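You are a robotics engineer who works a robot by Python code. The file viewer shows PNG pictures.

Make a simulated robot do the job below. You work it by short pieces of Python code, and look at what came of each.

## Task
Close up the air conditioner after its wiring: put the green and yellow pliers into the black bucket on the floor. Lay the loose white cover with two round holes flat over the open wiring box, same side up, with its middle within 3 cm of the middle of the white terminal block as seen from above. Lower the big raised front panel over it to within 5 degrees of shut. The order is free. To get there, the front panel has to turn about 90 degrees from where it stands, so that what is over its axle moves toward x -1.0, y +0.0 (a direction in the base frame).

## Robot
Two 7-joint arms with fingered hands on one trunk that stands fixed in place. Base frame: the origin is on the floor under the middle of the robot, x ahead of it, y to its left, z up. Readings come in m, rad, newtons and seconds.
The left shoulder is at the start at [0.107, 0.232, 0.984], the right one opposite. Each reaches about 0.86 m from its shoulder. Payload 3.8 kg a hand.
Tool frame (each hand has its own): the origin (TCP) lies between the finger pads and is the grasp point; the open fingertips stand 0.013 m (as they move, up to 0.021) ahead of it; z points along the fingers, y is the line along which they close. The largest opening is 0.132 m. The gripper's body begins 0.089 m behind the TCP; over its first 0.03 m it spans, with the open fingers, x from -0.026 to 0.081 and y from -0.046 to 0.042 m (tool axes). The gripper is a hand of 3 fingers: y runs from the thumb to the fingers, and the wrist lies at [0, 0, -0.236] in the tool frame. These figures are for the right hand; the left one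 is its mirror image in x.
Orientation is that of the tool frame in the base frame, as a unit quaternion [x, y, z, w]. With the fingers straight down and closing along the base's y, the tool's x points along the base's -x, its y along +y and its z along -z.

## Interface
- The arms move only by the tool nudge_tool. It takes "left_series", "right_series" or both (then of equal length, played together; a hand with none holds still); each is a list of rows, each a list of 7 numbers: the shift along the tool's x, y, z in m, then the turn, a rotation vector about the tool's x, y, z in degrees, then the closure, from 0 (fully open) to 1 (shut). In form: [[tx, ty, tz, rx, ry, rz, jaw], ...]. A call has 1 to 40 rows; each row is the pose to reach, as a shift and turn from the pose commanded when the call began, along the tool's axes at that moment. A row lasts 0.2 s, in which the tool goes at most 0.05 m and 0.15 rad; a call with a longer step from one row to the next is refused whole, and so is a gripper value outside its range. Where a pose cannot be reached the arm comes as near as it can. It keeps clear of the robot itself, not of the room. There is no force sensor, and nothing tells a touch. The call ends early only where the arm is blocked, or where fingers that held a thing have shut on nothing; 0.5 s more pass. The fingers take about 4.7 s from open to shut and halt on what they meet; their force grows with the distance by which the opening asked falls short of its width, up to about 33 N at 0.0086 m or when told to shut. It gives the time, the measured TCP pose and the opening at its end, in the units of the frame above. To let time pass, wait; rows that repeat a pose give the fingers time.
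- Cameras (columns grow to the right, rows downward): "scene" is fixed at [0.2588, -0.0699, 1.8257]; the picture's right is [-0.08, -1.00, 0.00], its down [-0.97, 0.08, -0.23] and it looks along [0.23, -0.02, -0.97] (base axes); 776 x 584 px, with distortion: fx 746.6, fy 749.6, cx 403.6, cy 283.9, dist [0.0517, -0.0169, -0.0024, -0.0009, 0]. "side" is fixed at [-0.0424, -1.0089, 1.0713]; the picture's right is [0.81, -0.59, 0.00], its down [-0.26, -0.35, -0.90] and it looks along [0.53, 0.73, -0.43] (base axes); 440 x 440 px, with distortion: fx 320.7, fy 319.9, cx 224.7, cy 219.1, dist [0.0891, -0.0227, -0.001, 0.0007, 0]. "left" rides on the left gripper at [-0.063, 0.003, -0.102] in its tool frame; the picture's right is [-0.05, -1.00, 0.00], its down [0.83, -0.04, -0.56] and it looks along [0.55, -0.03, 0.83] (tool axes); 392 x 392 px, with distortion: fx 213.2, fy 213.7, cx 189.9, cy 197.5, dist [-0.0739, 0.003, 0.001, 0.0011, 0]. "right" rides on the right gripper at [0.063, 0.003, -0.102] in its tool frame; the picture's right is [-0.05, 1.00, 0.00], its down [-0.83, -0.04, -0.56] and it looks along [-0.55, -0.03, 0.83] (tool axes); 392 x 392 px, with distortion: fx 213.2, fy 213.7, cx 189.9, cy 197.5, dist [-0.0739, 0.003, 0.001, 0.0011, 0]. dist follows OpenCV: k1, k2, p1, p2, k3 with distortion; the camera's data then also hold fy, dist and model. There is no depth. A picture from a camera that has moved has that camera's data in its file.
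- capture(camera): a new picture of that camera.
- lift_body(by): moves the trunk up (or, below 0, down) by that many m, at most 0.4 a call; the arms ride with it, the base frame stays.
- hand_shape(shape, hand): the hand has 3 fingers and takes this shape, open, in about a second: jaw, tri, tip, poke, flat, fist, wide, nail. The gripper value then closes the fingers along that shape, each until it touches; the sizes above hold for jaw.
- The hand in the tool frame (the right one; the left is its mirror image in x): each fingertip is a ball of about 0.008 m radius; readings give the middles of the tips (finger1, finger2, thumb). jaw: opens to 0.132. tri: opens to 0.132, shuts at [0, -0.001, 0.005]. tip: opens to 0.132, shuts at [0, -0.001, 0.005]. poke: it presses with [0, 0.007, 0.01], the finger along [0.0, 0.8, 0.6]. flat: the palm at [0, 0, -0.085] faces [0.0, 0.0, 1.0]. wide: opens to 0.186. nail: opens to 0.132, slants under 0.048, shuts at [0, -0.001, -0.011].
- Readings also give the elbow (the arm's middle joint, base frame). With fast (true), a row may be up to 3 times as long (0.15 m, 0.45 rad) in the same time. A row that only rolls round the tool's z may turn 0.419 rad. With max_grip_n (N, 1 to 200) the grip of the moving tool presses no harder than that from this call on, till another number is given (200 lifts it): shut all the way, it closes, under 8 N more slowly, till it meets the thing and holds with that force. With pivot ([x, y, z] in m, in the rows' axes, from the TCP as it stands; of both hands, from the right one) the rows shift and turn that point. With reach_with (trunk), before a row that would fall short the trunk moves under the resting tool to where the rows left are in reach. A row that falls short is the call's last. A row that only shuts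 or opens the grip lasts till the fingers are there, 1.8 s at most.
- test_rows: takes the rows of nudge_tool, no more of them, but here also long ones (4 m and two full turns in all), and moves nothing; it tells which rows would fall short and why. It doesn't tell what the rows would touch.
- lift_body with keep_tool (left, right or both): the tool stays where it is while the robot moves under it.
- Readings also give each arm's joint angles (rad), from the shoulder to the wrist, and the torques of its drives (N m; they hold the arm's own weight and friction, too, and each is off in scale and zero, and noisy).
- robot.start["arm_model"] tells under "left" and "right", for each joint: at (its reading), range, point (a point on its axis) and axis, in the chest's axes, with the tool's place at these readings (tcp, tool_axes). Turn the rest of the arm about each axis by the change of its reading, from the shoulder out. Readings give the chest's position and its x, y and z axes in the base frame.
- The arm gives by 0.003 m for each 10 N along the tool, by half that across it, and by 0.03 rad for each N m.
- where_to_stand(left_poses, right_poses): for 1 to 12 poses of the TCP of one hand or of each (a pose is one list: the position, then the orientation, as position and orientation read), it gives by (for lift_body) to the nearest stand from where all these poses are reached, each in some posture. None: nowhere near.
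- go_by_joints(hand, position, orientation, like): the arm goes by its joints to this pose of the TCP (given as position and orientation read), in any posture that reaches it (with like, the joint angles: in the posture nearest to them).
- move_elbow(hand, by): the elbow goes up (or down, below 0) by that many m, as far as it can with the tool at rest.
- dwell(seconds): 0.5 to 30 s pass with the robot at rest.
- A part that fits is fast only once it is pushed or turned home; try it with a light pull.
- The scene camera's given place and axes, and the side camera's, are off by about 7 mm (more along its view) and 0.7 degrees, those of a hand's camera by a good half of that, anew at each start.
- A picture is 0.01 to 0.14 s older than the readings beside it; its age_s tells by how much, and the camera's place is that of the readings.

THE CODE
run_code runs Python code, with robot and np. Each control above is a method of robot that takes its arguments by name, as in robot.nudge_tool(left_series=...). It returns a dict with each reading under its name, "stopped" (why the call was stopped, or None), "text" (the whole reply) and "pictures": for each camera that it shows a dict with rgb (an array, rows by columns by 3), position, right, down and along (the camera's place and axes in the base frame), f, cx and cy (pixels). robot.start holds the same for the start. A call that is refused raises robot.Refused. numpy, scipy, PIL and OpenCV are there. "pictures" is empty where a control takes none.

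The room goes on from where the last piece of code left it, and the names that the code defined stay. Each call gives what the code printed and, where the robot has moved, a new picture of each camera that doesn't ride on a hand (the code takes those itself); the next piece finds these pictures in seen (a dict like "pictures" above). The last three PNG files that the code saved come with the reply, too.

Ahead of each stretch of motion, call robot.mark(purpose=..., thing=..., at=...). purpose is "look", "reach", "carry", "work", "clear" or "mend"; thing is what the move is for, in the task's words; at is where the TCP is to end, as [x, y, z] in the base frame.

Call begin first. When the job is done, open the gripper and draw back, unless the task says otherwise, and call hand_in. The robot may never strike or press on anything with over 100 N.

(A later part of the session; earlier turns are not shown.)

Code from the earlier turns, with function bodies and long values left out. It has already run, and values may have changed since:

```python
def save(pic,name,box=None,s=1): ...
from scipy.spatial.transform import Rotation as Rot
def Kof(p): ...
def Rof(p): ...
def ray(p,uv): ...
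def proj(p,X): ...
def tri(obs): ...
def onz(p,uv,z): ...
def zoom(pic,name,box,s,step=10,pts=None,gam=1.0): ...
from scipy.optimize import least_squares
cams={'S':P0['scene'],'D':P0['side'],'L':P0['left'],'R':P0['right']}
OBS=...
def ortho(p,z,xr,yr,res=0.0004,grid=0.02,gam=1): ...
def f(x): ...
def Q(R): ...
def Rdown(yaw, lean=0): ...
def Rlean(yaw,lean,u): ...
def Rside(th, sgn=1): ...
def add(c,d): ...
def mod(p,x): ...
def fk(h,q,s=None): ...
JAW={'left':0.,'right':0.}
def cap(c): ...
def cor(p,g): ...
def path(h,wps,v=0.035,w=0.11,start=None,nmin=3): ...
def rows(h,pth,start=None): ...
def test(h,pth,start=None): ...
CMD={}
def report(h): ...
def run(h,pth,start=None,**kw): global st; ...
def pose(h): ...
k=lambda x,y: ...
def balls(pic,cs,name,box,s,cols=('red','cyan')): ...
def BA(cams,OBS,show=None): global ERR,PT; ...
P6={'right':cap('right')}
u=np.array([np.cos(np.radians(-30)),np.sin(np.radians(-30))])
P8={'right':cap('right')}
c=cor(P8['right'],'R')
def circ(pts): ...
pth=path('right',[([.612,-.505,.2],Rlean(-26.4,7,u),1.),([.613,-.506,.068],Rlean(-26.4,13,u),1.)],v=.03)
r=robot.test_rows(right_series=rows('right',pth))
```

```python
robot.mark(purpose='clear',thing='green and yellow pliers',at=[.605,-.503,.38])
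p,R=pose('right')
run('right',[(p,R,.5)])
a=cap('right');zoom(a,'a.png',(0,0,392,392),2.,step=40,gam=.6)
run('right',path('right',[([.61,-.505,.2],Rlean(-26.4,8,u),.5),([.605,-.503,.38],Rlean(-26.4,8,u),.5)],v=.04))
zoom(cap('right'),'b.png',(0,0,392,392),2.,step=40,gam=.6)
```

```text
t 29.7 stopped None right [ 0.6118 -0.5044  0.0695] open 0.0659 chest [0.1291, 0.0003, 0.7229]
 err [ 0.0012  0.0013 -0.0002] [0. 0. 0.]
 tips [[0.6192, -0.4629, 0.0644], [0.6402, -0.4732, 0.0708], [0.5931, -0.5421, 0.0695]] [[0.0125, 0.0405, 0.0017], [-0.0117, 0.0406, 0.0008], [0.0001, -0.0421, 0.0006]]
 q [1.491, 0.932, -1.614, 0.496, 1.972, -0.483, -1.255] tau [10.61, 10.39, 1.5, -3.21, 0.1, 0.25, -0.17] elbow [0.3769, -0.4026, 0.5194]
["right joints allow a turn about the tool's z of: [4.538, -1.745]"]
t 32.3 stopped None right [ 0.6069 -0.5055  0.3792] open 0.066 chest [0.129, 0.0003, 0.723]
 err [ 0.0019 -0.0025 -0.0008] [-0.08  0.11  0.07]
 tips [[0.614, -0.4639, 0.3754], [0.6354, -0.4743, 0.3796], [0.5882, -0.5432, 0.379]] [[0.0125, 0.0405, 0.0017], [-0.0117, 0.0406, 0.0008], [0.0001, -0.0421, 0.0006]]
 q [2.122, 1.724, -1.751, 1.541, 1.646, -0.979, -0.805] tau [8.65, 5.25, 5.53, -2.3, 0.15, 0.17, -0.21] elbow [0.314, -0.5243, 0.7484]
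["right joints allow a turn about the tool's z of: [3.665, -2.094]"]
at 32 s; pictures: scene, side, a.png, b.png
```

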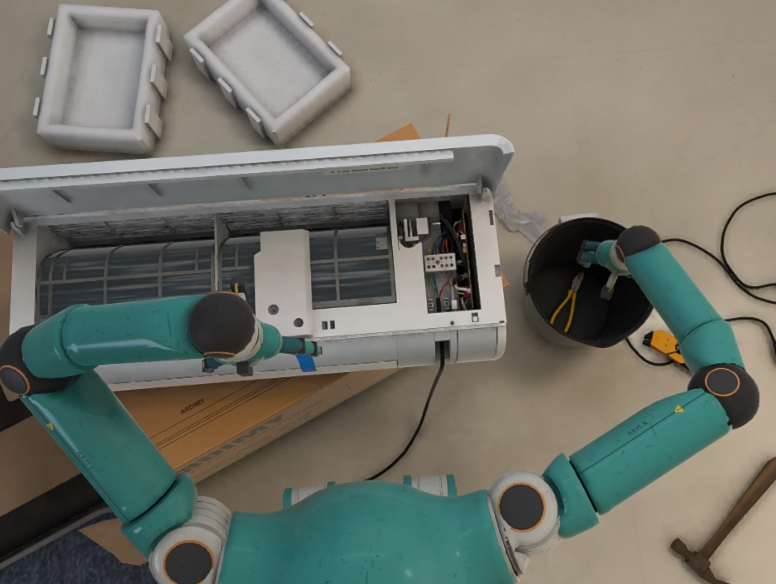

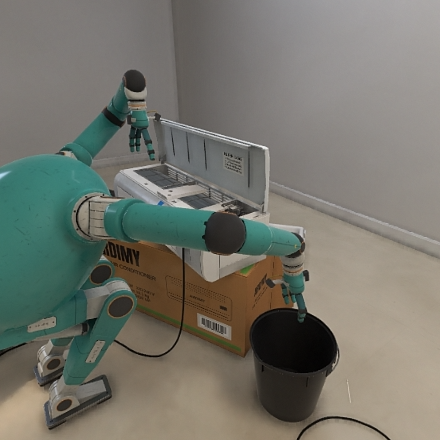

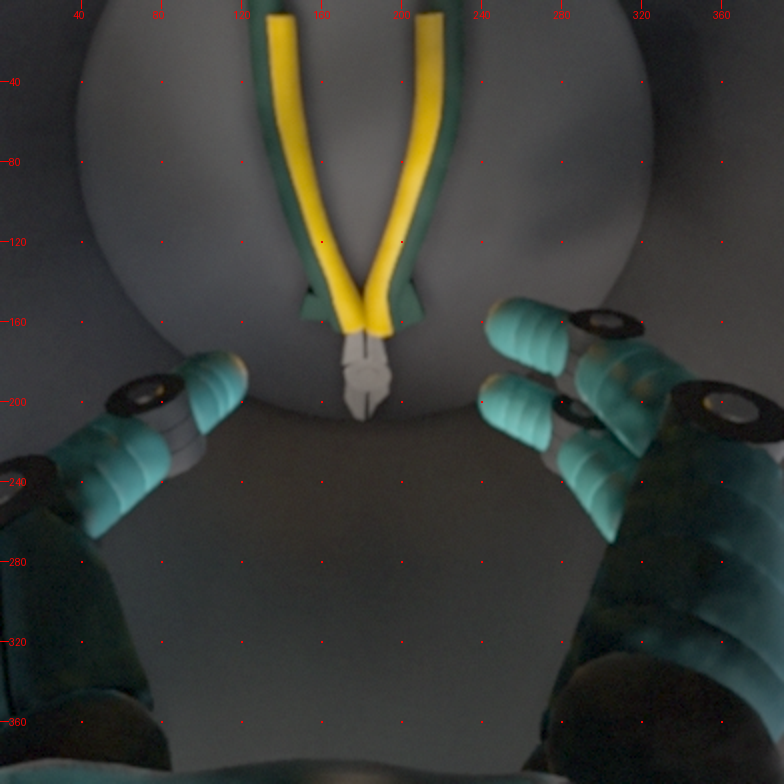

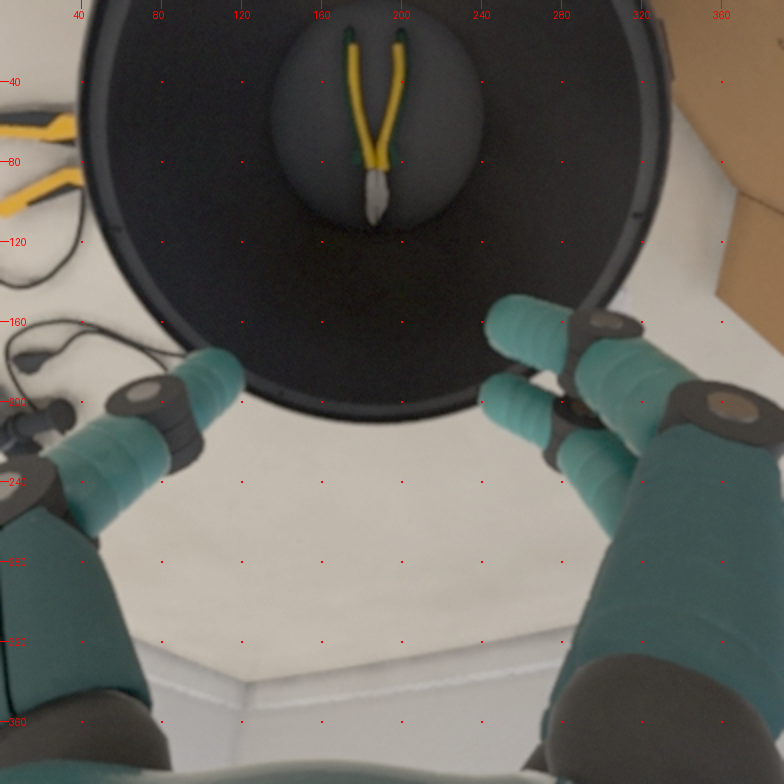

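```python
P9={'scene':seen['scene'],'side':seen['side']}
R0=Rdown(0)
pth=path('left',[([.568,.113,.68],R0,.1),([.568,.113,.598],R0,.1),([.568,.11,.62],R0,.1),([.579,-.173,.62],R0,.1),([.579,-.173,.6],R0,.1),([.57,-.17,.66],R0,.1)],v=.045);print(len(pth));test('left',pth)
ortho(cor(P9['scene'],'S'),0.5895,(0.44,0.74),(-0.28,0.2),grid=.02).save('a.png')
zoom(P6['right'],'b.png',(280,0,392,200),5,gam=.7)
zoom(P9['side'],'c.png',(145,170,225,215),14,step=5)
```

```text
17
every row is in reach
left fingertips at the last pose, as now bent (base frame): [[0.581, -0.098, 0.654], [0.557, -0.097, 0.654], [0.569, -0.247, 0.655]]
at 32 s; pictures: scene, side, a.png, b.png, c.png
```

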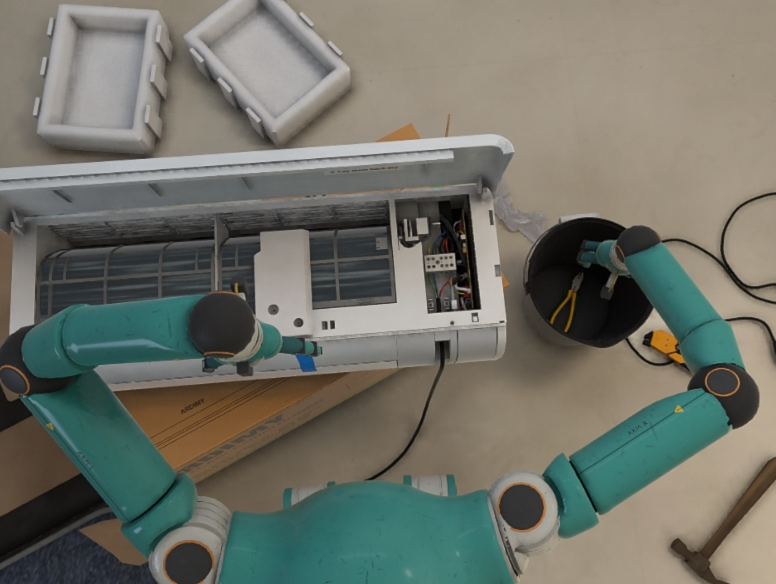

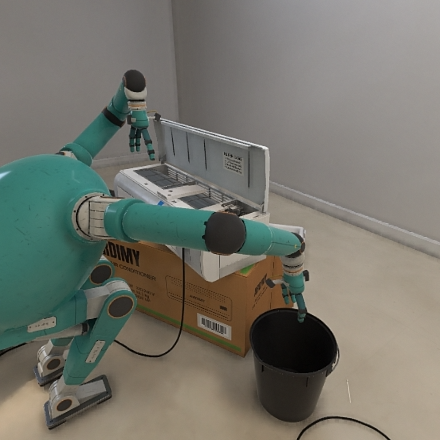

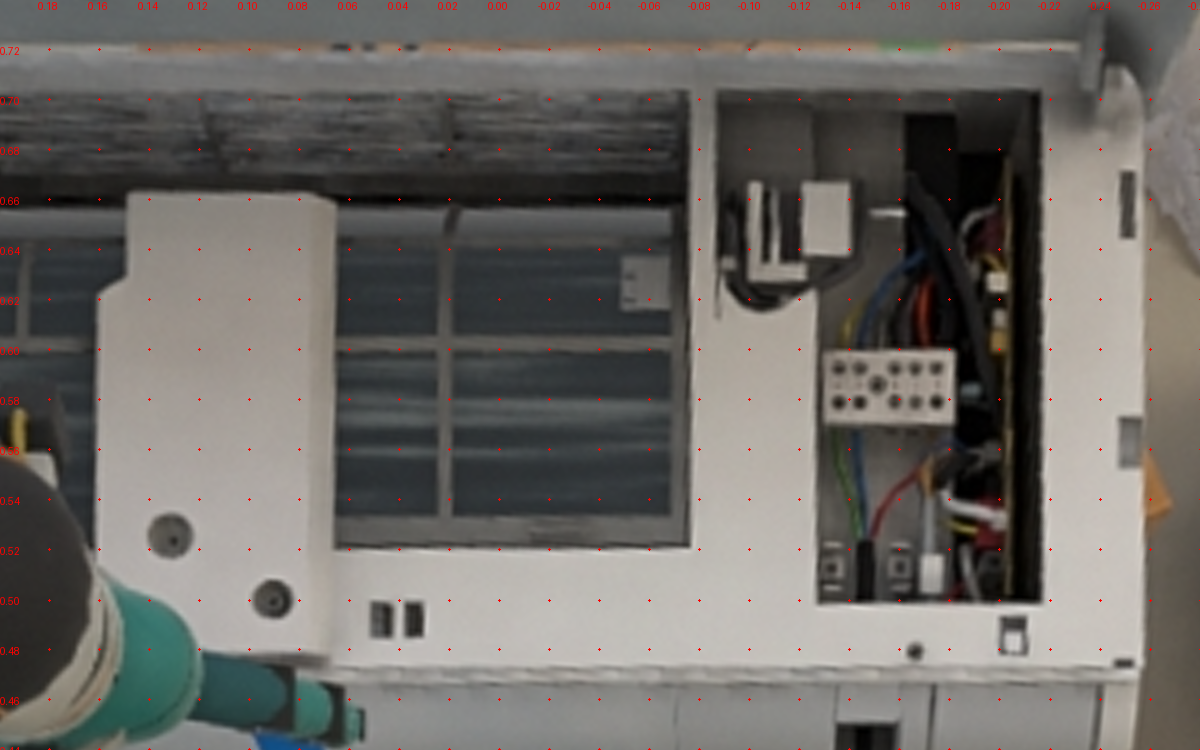

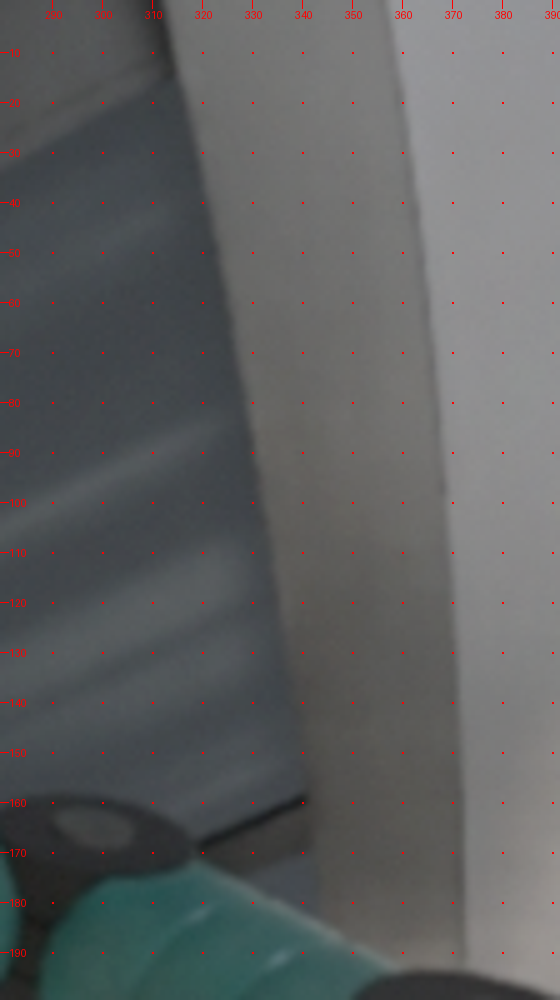

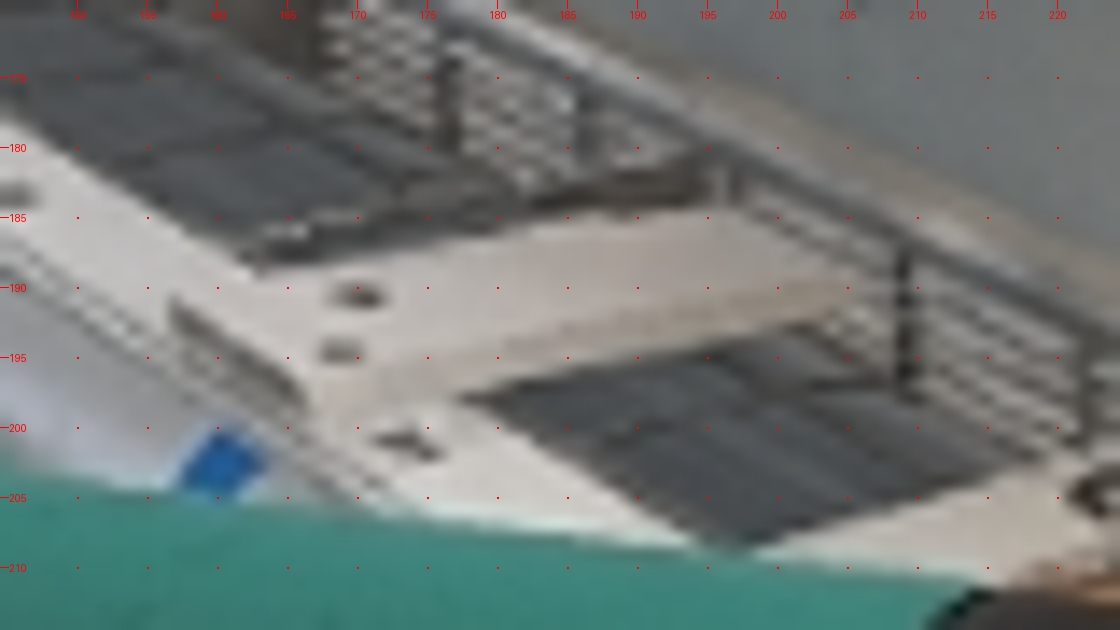

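```python
robot.mark(purpose='reach',thing='loose white cover',at=[.568,.113,.598])
run('left',path('left',[([.55,.114,.685],R0,.08),([.568,.113,.64],R0,.12)]))
P10={'left':cap('left')}
zoom(P10['left'],'a.png',(0,0,392,392),2.7,step=20,gam=1.4)
```

```text
t 34.2 stopped None left [0.5681 0.1121 0.6398] open 0.1145 chest [0.1296, -0.0004, 0.7209]
 err [ 0.0001 -0.0009 -0.0002] [0.   0.   0.11]
 tips [[0.5799, 0.1772, 0.6346], [0.5555, 0.1766, 0.6351], [0.5685, 0.0451, 0.636]] [[-0.0119, 0.0651, 0.0052], [0.0125, 0.0645, 0.0047], [-0.0003, -0.067, 0.0038]]
 q [2.525, 1.114, -1.21, 1.775, -1.293, 1.808, -0.3] tau [13.6, 2.16, 6.6, -0.76, -0.04, -0.04, 0.0] elbow [0.4525, 0.3763, 0.7997]
["left joints allow a turn about the tool's z of: [2.618, -3.316]"]
at 34 s; pictures: scene, side, a.png
```

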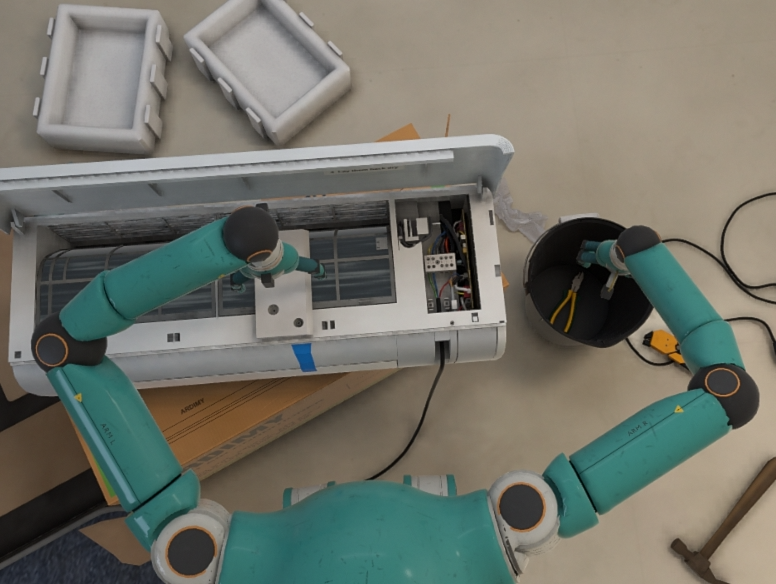

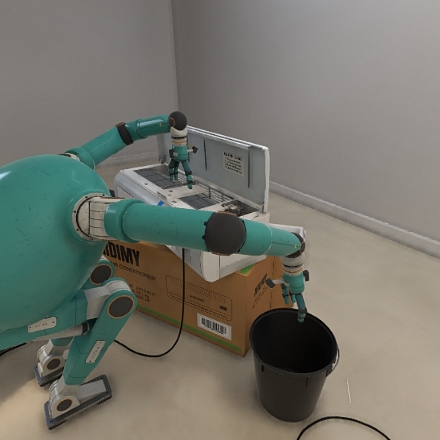

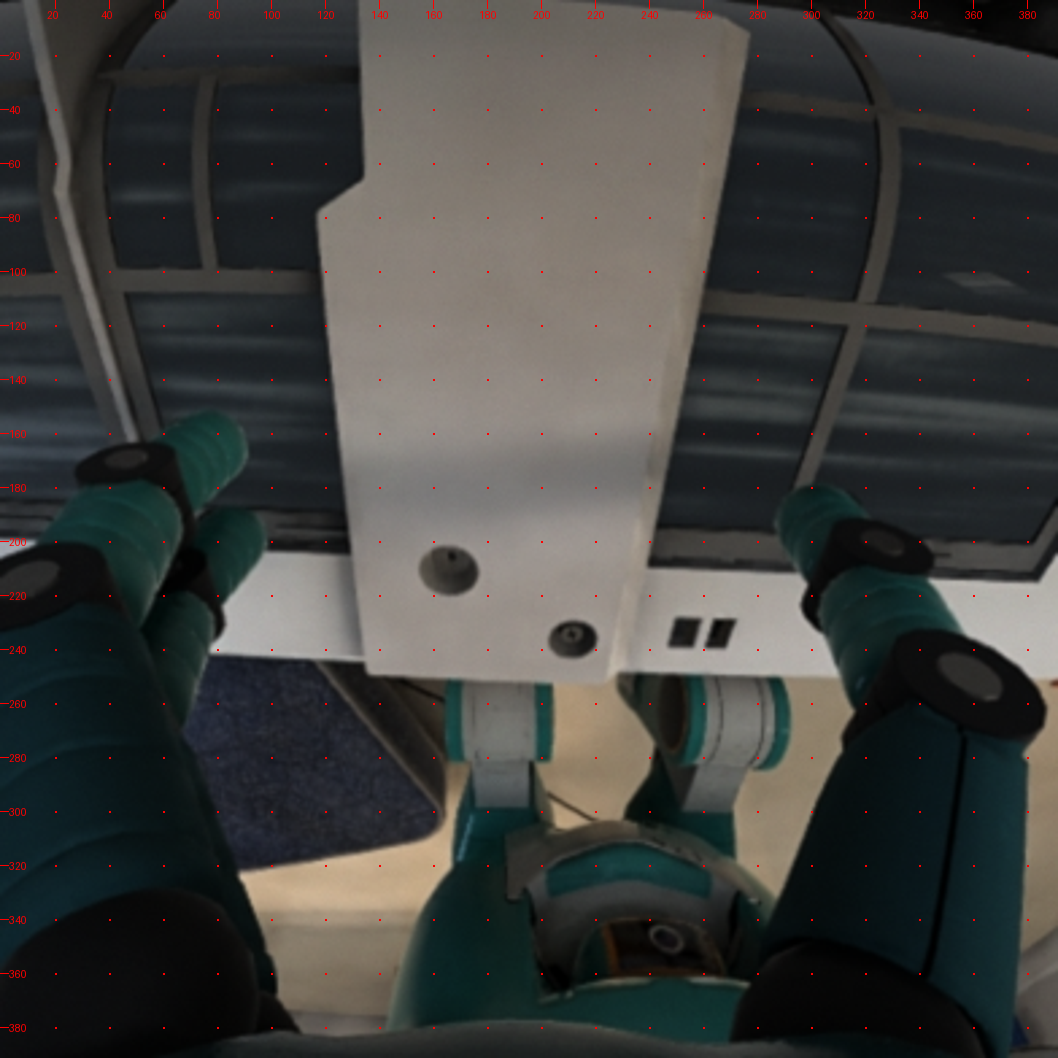

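```python
cams['L2']=P10['left']
add('L2',{'hole1':k(573,638.5),'hole2':k(448.5,569.5),'cov_nl':k(366,674),'cov_nr_top':k(608,682),'cov_notch':k(317,213),'cov_notch2':k(364,179),'cov_fr_top':k(727,16),'cov_fr_bot':k(750,34),'clipL':k(684.5,632),'clipR':k(720.5,633),'filt_nr':k(1040,582),'ribx':k(863,315),'fr_in':k(1033,543),'ribx2':k(884,110)})
add('S',{'ribx2':(334.3,236.2)})
C=BA(cams,OBS,show=['L2'])
ortho(C['L2'],0.599,(0.46,0.68),(0.0,0.22),res=0.0002,grid=0.01).save('a.png')
```

```text
S [-0.0068 -0.0022  0.0012] [-0.31  0.2   0.08]
D [-0.0007  0.0018  0.0033] [-0.04  0.45 -0.38]
L [ 0.001  -0.0026  0.0001] [ 0.1  -0.32  0.17]
R [0.0055 0.0028 0.0042] [-0.    0.26 -0.05]
filt_nr [ 0.5215 -0.076   0.5896] 0.6
clipL [0.4926 0.0481 0.5891] 0.3
clipR [0.4927 0.035  0.5891] 0.5
hole1 [0.4983 0.0897 0.6   ] 0.3
hole2 [0.5239 0.1305 0.5987] 0.5
cov_nl [0.4781 0.1594 0.6005] 1.2
cov_fr_top [0.6602 0.0762 0.6002] 0.6
cov_fr_bot [0.6605 0.0663 0.5851] 0.5
cov_notch [0.6206 0.16   0.5964] 0.8
cov_notch2 [0.6279 0.1485 0.5969] 0.5
cov_nr_top [0.4779 0.0756 0.6002] 0.6
ribx [0.6034 0.0226 0.5866] 0.5
fr_in [ 0.5343 -0.0684  0.5862] 0.6
ribx2 [0.6514 0.0233 0.5689] 0.2
at 34 s; pictures: a.png
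```

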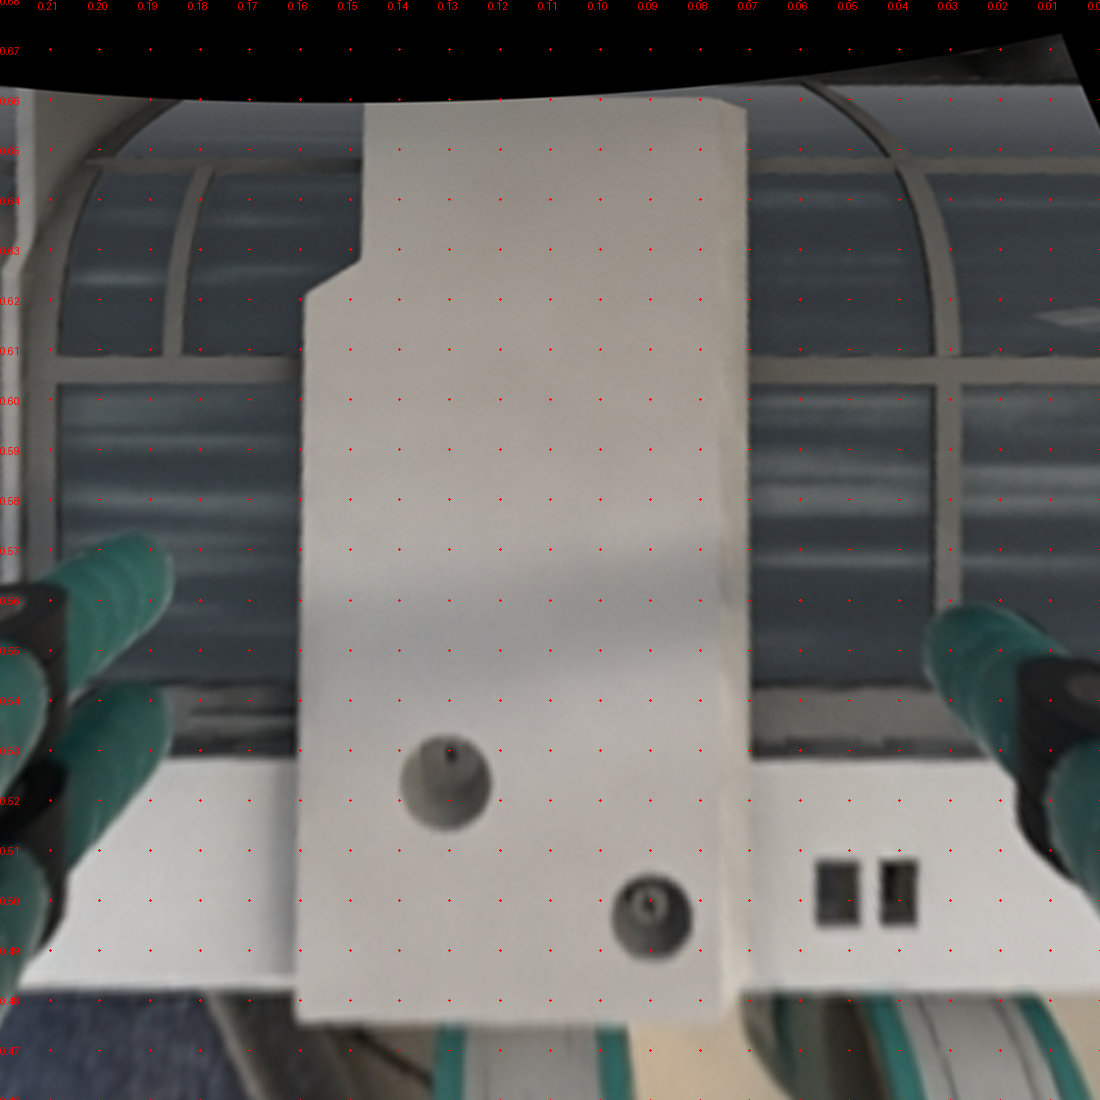

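```python
Rc=Rot.from_euler('x',1.0,degrees=True).as_matrix()@R0
g=np.array([.567,.1142,.5965])
robot.mark(purpose='reach',thing='loose white cover',at=g.tolist())
run('left',path('left',[(g,Rc,.18)],v=.012))
P11={'left':cap('left')}
zoom(P11['left'],'a.png',(0,0,392,392),2.7,step=20,gam=1.)
```

```text
t 35.9 stopped None left [0.5671 0.1152 0.599 ] open 0.1068 chest [0.1294, -0.0004, 0.7209]
 err [0.0001 0.001  0.0025] [-0.54 -0.22 -0.57]
 tips [[0.5794, 0.1767, 0.5948], [0.5557, 0.1768, 0.5941], [0.5664, 0.0512, 0.5945]] [[-0.0117, 0.0616, 0.0047], [0.012, 0.0614, 0.0053], [0.0001, -0.064, 0.004]]
 q [2.449, 1.127, -1.227, 1.84, -1.356, 1.745, -0.295] tau [11.0, 2.43, 4.72, -0.14, -0.08, -0.16, -0.03] elbow [0.4578, 0.3869, 0.7775]
["left joints allow a turn about the tool's z of: [2.618, -3.316]"]
at 36 s; pictures: scene, side, a.png
```

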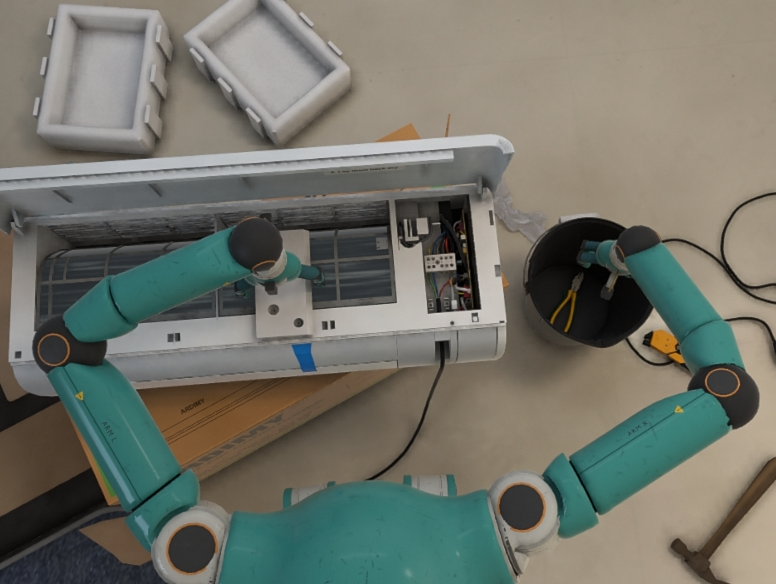

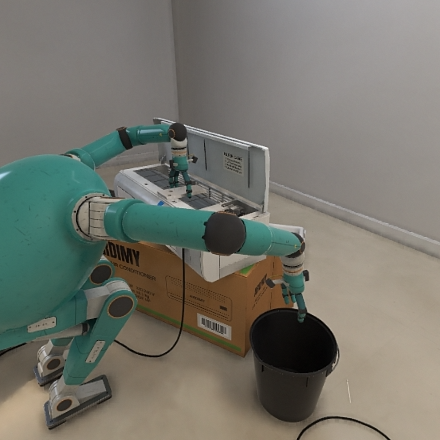

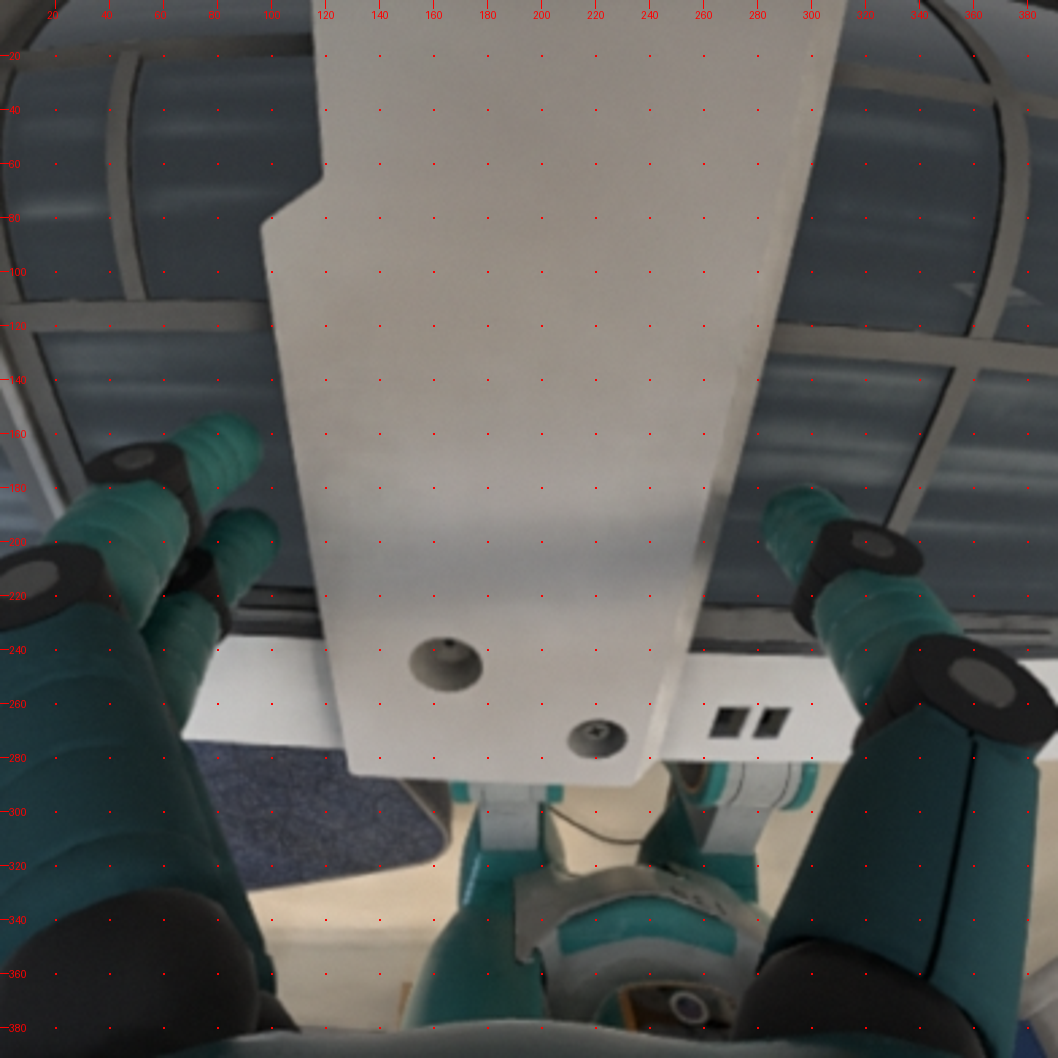

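```python
g=np.array([.567,.1142,.5975])
run('left',[(g,Rc,1.),(g,Rc,1.)],start=CMD['left'],max_grip_n=7)
zoom(cap('left'),'a.png',(0,0,392,392),2.2,step=20)
```

```text
t 36.8 stopped None left [0.565  0.1131 0.5979] open 0.0918 chest [0.1294, -0.0004, 0.7209]
 err [-0.002  -0.0011  0.0004] [-0.31 -0.11 -0.57]
 tips [[0.5777, 0.1647, 0.5929], [0.553, 0.1651, 0.5934], [0.5637, 0.0554, 0.5939]] [[-0.0122, 0.0517, 0.0056], [0.0125, 0.0518, 0.0051], [0.0007, -0.0578, 0.0033]]
 q [2.452, 1.122, -1.229, 1.838, -1.358, 1.749, -0.291] tau [11.94, 1.81, 4.19, -0.94, -0.07, 0.2, 0.0] elbow [0.4568, 0.3852, 0.7791]
["left joints allow a turn about the tool's z of: [2.618, -3.316]"]
at 37 s; pictures: scene, side, a.png
```

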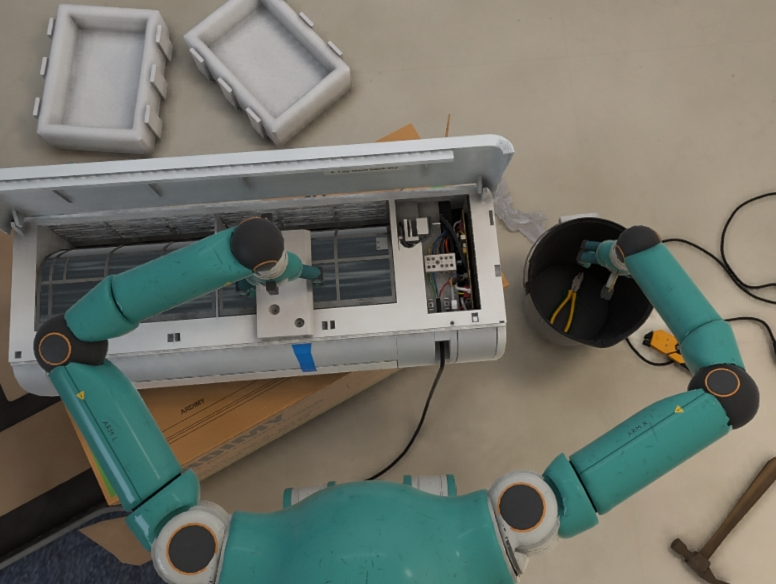

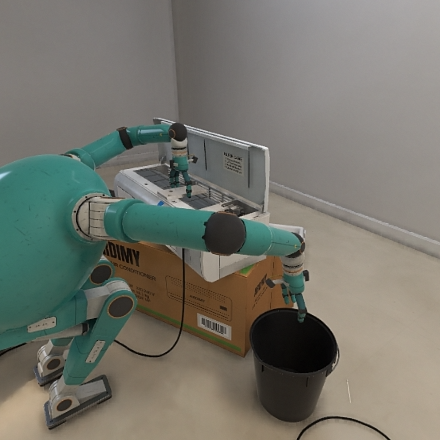

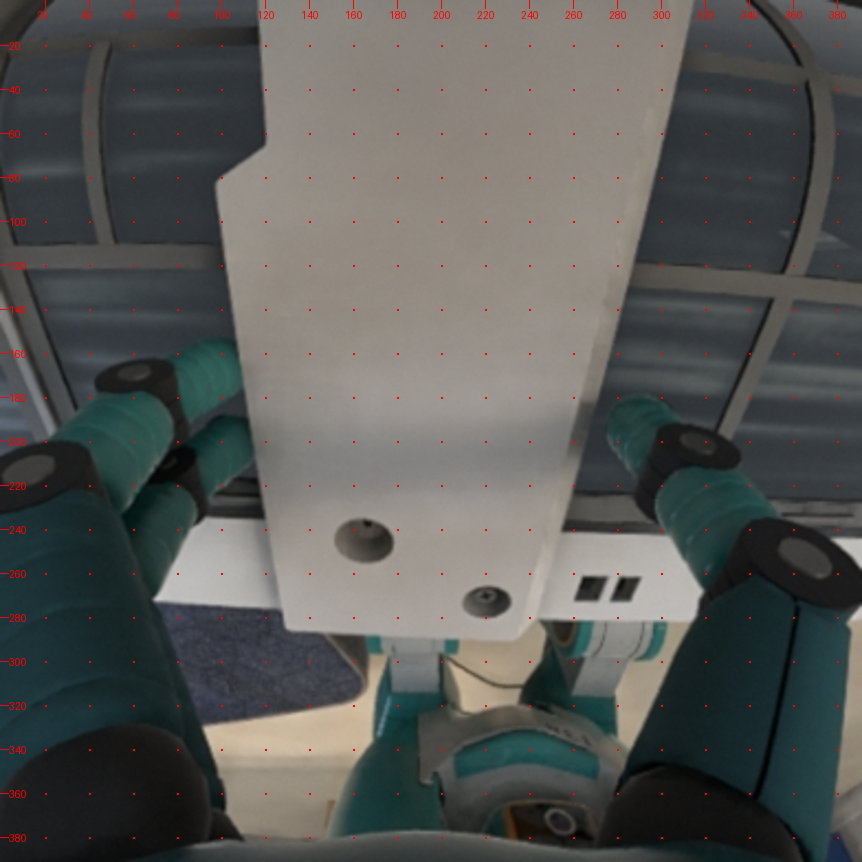

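```python
robot.mark(purpose='carry',thing='loose white cover',at=[.578,-.172,.602])
run('left',[(g+[0,0,z],Rc,1.) for z in[.0005,.001,.0013,.0016]],start=CMD['left'],max_grip_n=9)
zoom(cap('left'),'a.png',(0,0,392,392),2.2,step=20)
```

```text
t 37.9 stopped None left [0.566  0.114  0.6006] open 0.0809 chest [0.1295, -0.0004, 0.7209]
 err [-0.001  -0.0002  0.0015] [-0.31 -0.11 -0.57]
 tips [[0.578, 0.1621, 0.5963], [0.5549, 0.1627, 0.5962], [0.5657, 0.0596, 0.5958]] [[-0.0115, 0.0482, 0.0049], [0.0116, 0.0485, 0.005], [-0.0002, -0.0545, 0.0041]]
 q [2.454, 1.121, -1.229, 1.836, -1.356, 1.752, -0.291] tau [11.89, 3.3, 4.99, -0.65, -0.11, 0.25, -0.06] elbow [0.4568, 0.3852, 0.7791]
["left joints allow a turn about the tool's z of: [2.618, -3.316]"]
at 38 s; pictures: scene, side, a.png
```

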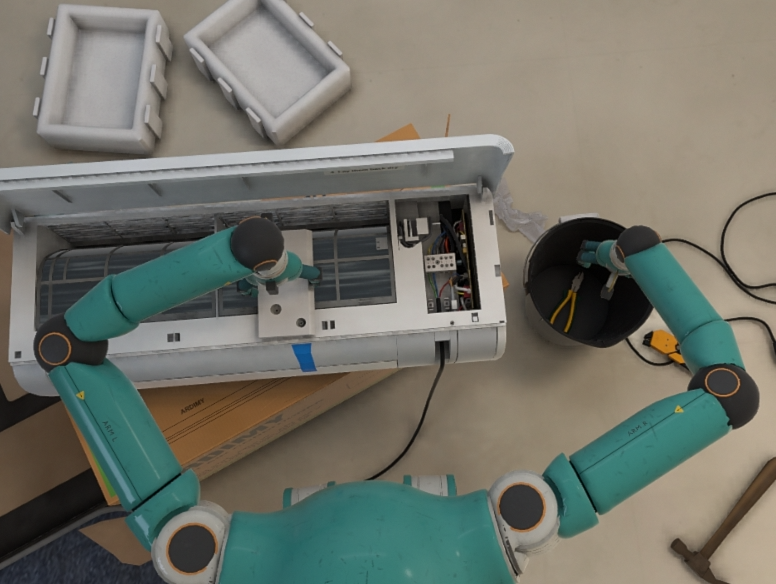

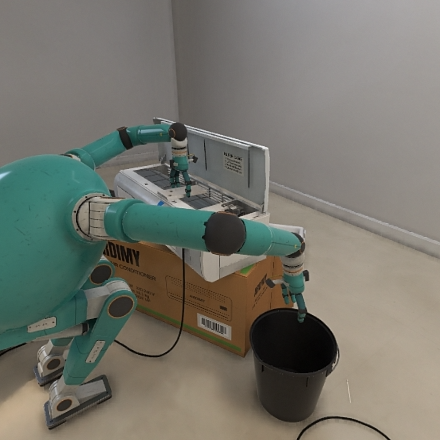

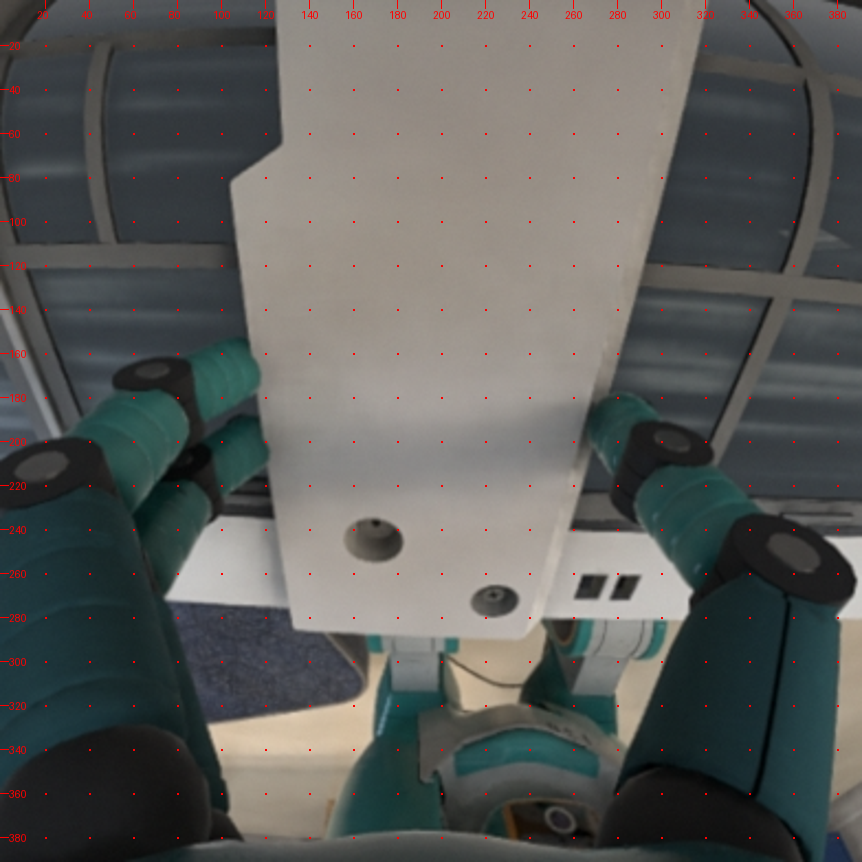

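```python
g=CMD['left'][0]
run('left',[(g+[0,0,z],Rc,1.) for z in[.002,.005,.008]],start=CMD['left'])
zoom(cap('left'),'a.png',(0,0,392,392),2.2,step=20)
```

```text
t 38.9 stopped None left [0.5667 0.1132 0.607 ] open 0.0775 chest [0.1297, -0.0004, 0.7209]
 err [-0.0003 -0.001  -0.0001] [-0.08 -0.11 -0.69]
 tips [[0.5789, 0.1581, 0.603], [0.5549, 0.1583, 0.6028], [0.5656, 0.0614, 0.6019]] [[-0.0117, 0.045, 0.0047], [0.0123, 0.0449, 0.0049], [0.0005, -0.0519, 0.0043]]
 q [2.464, 1.117, -1.223, 1.826, -1.346, 1.768, -0.293] tau [14.35, 1.94, 5.79, -1.58, 0.02, 0.09, 0.09] elbow [0.4567, 0.3799, 0.7803]
["left joints allow a turn about the tool's z of: [2.618, -3.316]"]
at 39 s; pictures: scene, side, a.png
```

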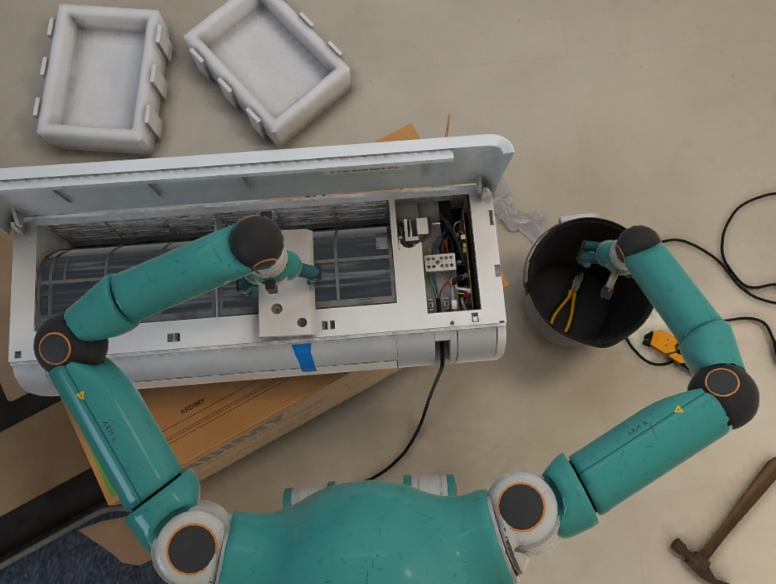

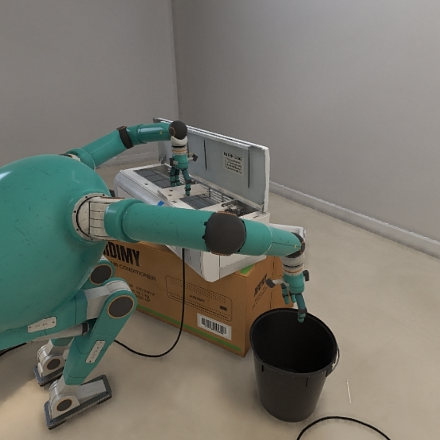

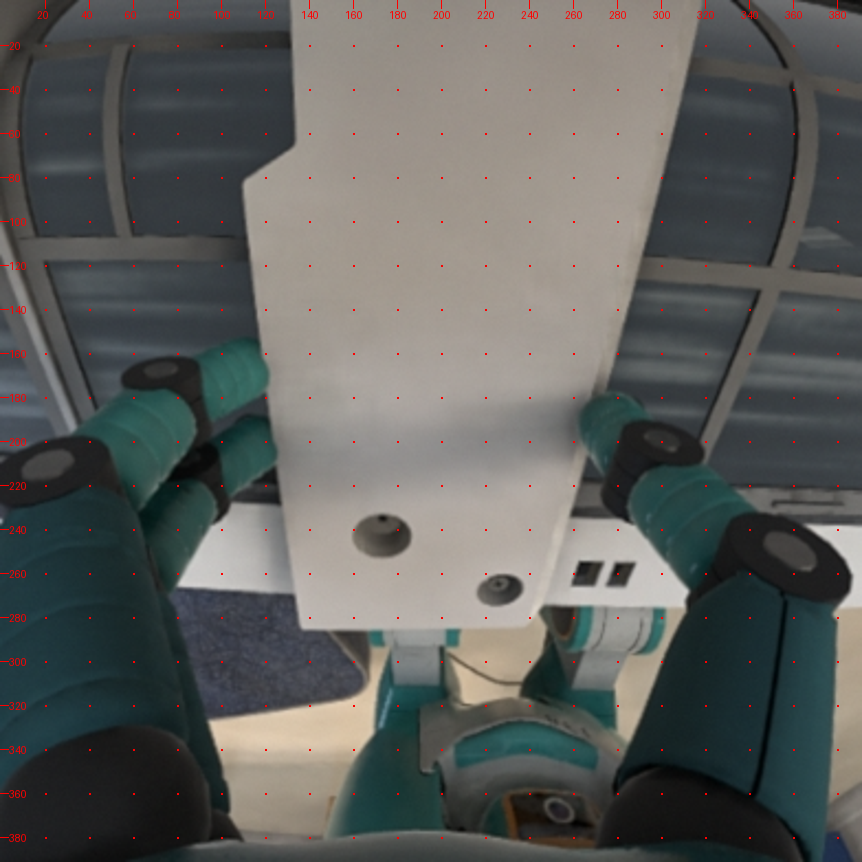

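```python
c=C['L2'];pL=np.array([0.5681,0.1121,0.6398])
def onx(p,uv,x):
    o,d=ray(p,uv);return o+d*(x-o[0])/d[0]
for n,uv,dx in [('th dip',(325.5,201.5),.0095),('th pip',(358,250),.011),('f dip',(46,169.5),.0215),('f pip',(10,214.5),.023)]:
    print(n,(onx(c,uv,pL[0]+dx)-pL).round(4))
for yaw in[-90,90]:
    Rw=Rdown(yaw)
    pth=path('left',[([.568,.11,.64],R0,.1),([.568,.108,.64],Rw,.1),([.568,.108,.58],Rw,.1),([.568,.108,.61],Rw,.1),([.579,-.173,.61],Rw,.1),([.579,-.173,.583],Rw,.1),([.57,-.17,.66],Rw,.1)],v=.045);print(len(pth));test('left',pth)
print('panel rib',tri([(C['R2'],k(413,895)),(C['R5'],k(407,957)),(C['R1'],(228,268))]))
```

```text
th dip [ 0.0095 -0.0652  0.0171]
th pip [ 0.011  -0.0593  0.0502]
f dip [0.0215 0.0647 0.0191]
f pip [0.023  0.0569 0.0522]
44
Traceback (most recent call last):
  File "code38", line 9, in <module>
    pth=path('left',[([.568,.11,.64],R0,.1),([.568,.108,.64],Rw,.1),([.568,.108,.58],Rw,.1),([.568,.108,.61],Rw,.1),([.579,-.173,.61],Rw,.1),([.579,-.173,.583],Rw,.1),([.57,-.17,.66],Rw,.1)],v=.045);print(len(pth));test('left',pth)
                                                                                                                                                                                                                       ~~~~^^^^^^^^^^^^
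  File "code12", line 24, in test
    print(robot.test_rows(**{h+'_series':rows(h,pth,start)})['text'])
          ~~~~~~~~~~~~~~~^^^^^^^^^^^^^^^^^^^^^^^^^^^^^^^^^^^
Refused: the rows must be a list of 1 to 40 entries
at 39 s; pictures: none, as the robot has not moved
```

```python
for yaw in[-90,90]:
    Rw=Rdown(yaw)
    pth=[(np.array(a),b,c_) for a,b,c_ in [([.568,.11,.64],R0,.1),([.568,.108,.64],Rw,.1),([.568,.108,.58],Rw,.1),([.568,.108,.61],Rw,.1),([.579,-.173,.61],Rw,.1),([.579,-.173,.583],Rw,.1),([.57,-.17,.66],Rw,.1)]];test('left',pth)
print('panel rib',tri([(C['R2'],k(413,895)),(C['R5'],k(407,957)),(C['R1'],(228,268))]))
```

```text
every row is in reach
left fingertips at the last pose, as now bent (base frame): [[0.617, -0.181, 0.654], [0.617, -0.157, 0.654], [0.521, -0.17, 0.655]]
every row is in reach
left fingertips at the last pose, as now bent (base frame): [[0.527, -0.158, 0.654], [0.527, -0.182, 0.654], [0.623, -0.169, 0.655]]
panel rib (array([ 0.7206, -0.1378,  0.6479]), [[0.6, 0.7], [0.5, 1.1], [-0.6, -1.4]])
at 39 s; pictures: scene, side
```

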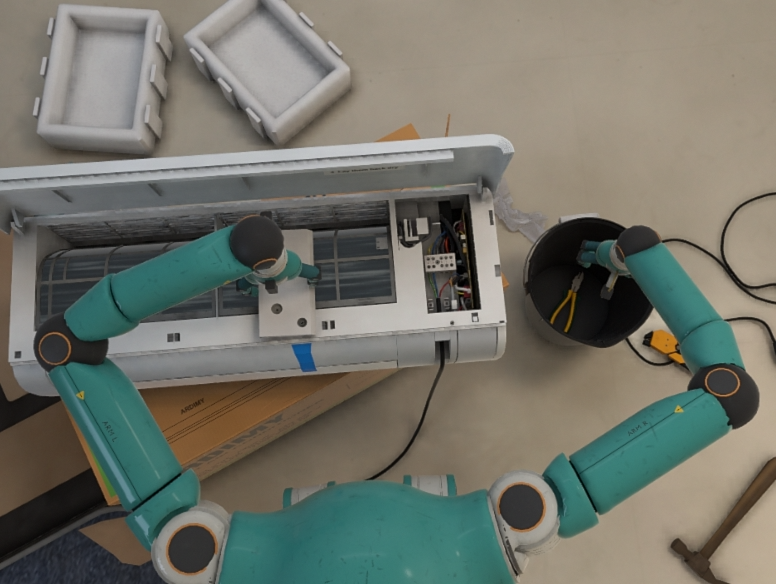

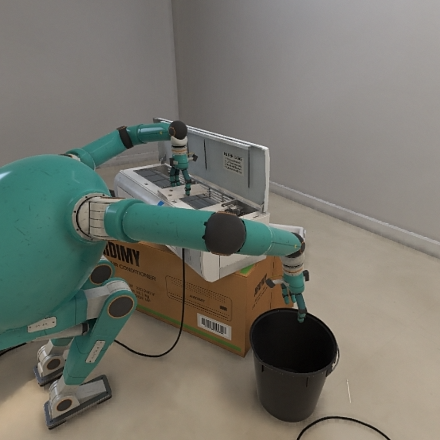

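```python
robot.mark(purpose='mend',thing='loose white cover',at=[.568,.105,.582])
Rw=Rdown(-90)
g=np.array([.567,.1142,.602])
s0=CMD['left']
JAW['left']=.2
pth=[(g,Rc,1.),(g,Rc,.2)]+path('left',[([.567,.112,.626],R0,.12),([.568,.105,.628],Rw,0.)],start=(g,Rc),v=.02,w=.125)
run('left',pth,start=s0)
st=robot.hand_shape(shape='wide',hand='left');report('left')
P12={'left':cap('left')}
zoom(P12['left'],'a.png',(0,0,392,392),2.7,step=20)
```

```text
t 44.0 stopped None left [0.567  0.1048 0.6275] open 0.1284 chest [0.1291, 0.0001, 0.7241]
 err [-0.001  -0.0002 -0.0005] [-0.08  0.08 -0.32]
 tips [[0.6412, 0.0927, 0.6229], [0.6412, 0.116, 0.6219], [0.493, 0.1046, 0.6236]] [[-0.0117, 0.0743, 0.0045], [0.0116, 0.0741, 0.0055], [-0.0006, -0.074, 0.004]]
 q [2.464, 1.084, -1.161, 1.784, -1.335, 1.817, -1.854] tau [13.25, 2.77, 6.18, -1.01, 0.05, 0.07, 0.0] elbow [0.4599, 0.3694, 0.7823]
["left joints allow a turn about the tool's z of: [1.047, -4.887]"]
t 44.9 stopped None left [0.5669 0.1049 0.6273] open 0.185 chest [0.1291, 0.0001, 0.7241]
 err [-0.0011 -0.0001 -0.0007] [ 0.08  0.08 -0.16]
 tips [[0.6689, 0.0922, 0.639], [0.6688, 0.1159, 0.6394], [0.4652, 0.1052, 0.6419]] [[-0.0124, 0.102, -0.0119], [0.0113, 0.1019, -0.0122], [0.0, -0.1017, -0.0145]]
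 q [2.464, 1.084, -1.162, 1.784, -1.335, 1.817, -1.852] tau [13.71, 2.58, 5.77, -1.23, 0.05, -0.08, 0.01] elbow [0.4599, 0.3694, 0.7823]
at 45 s; pictures: scene, side, a.png
```

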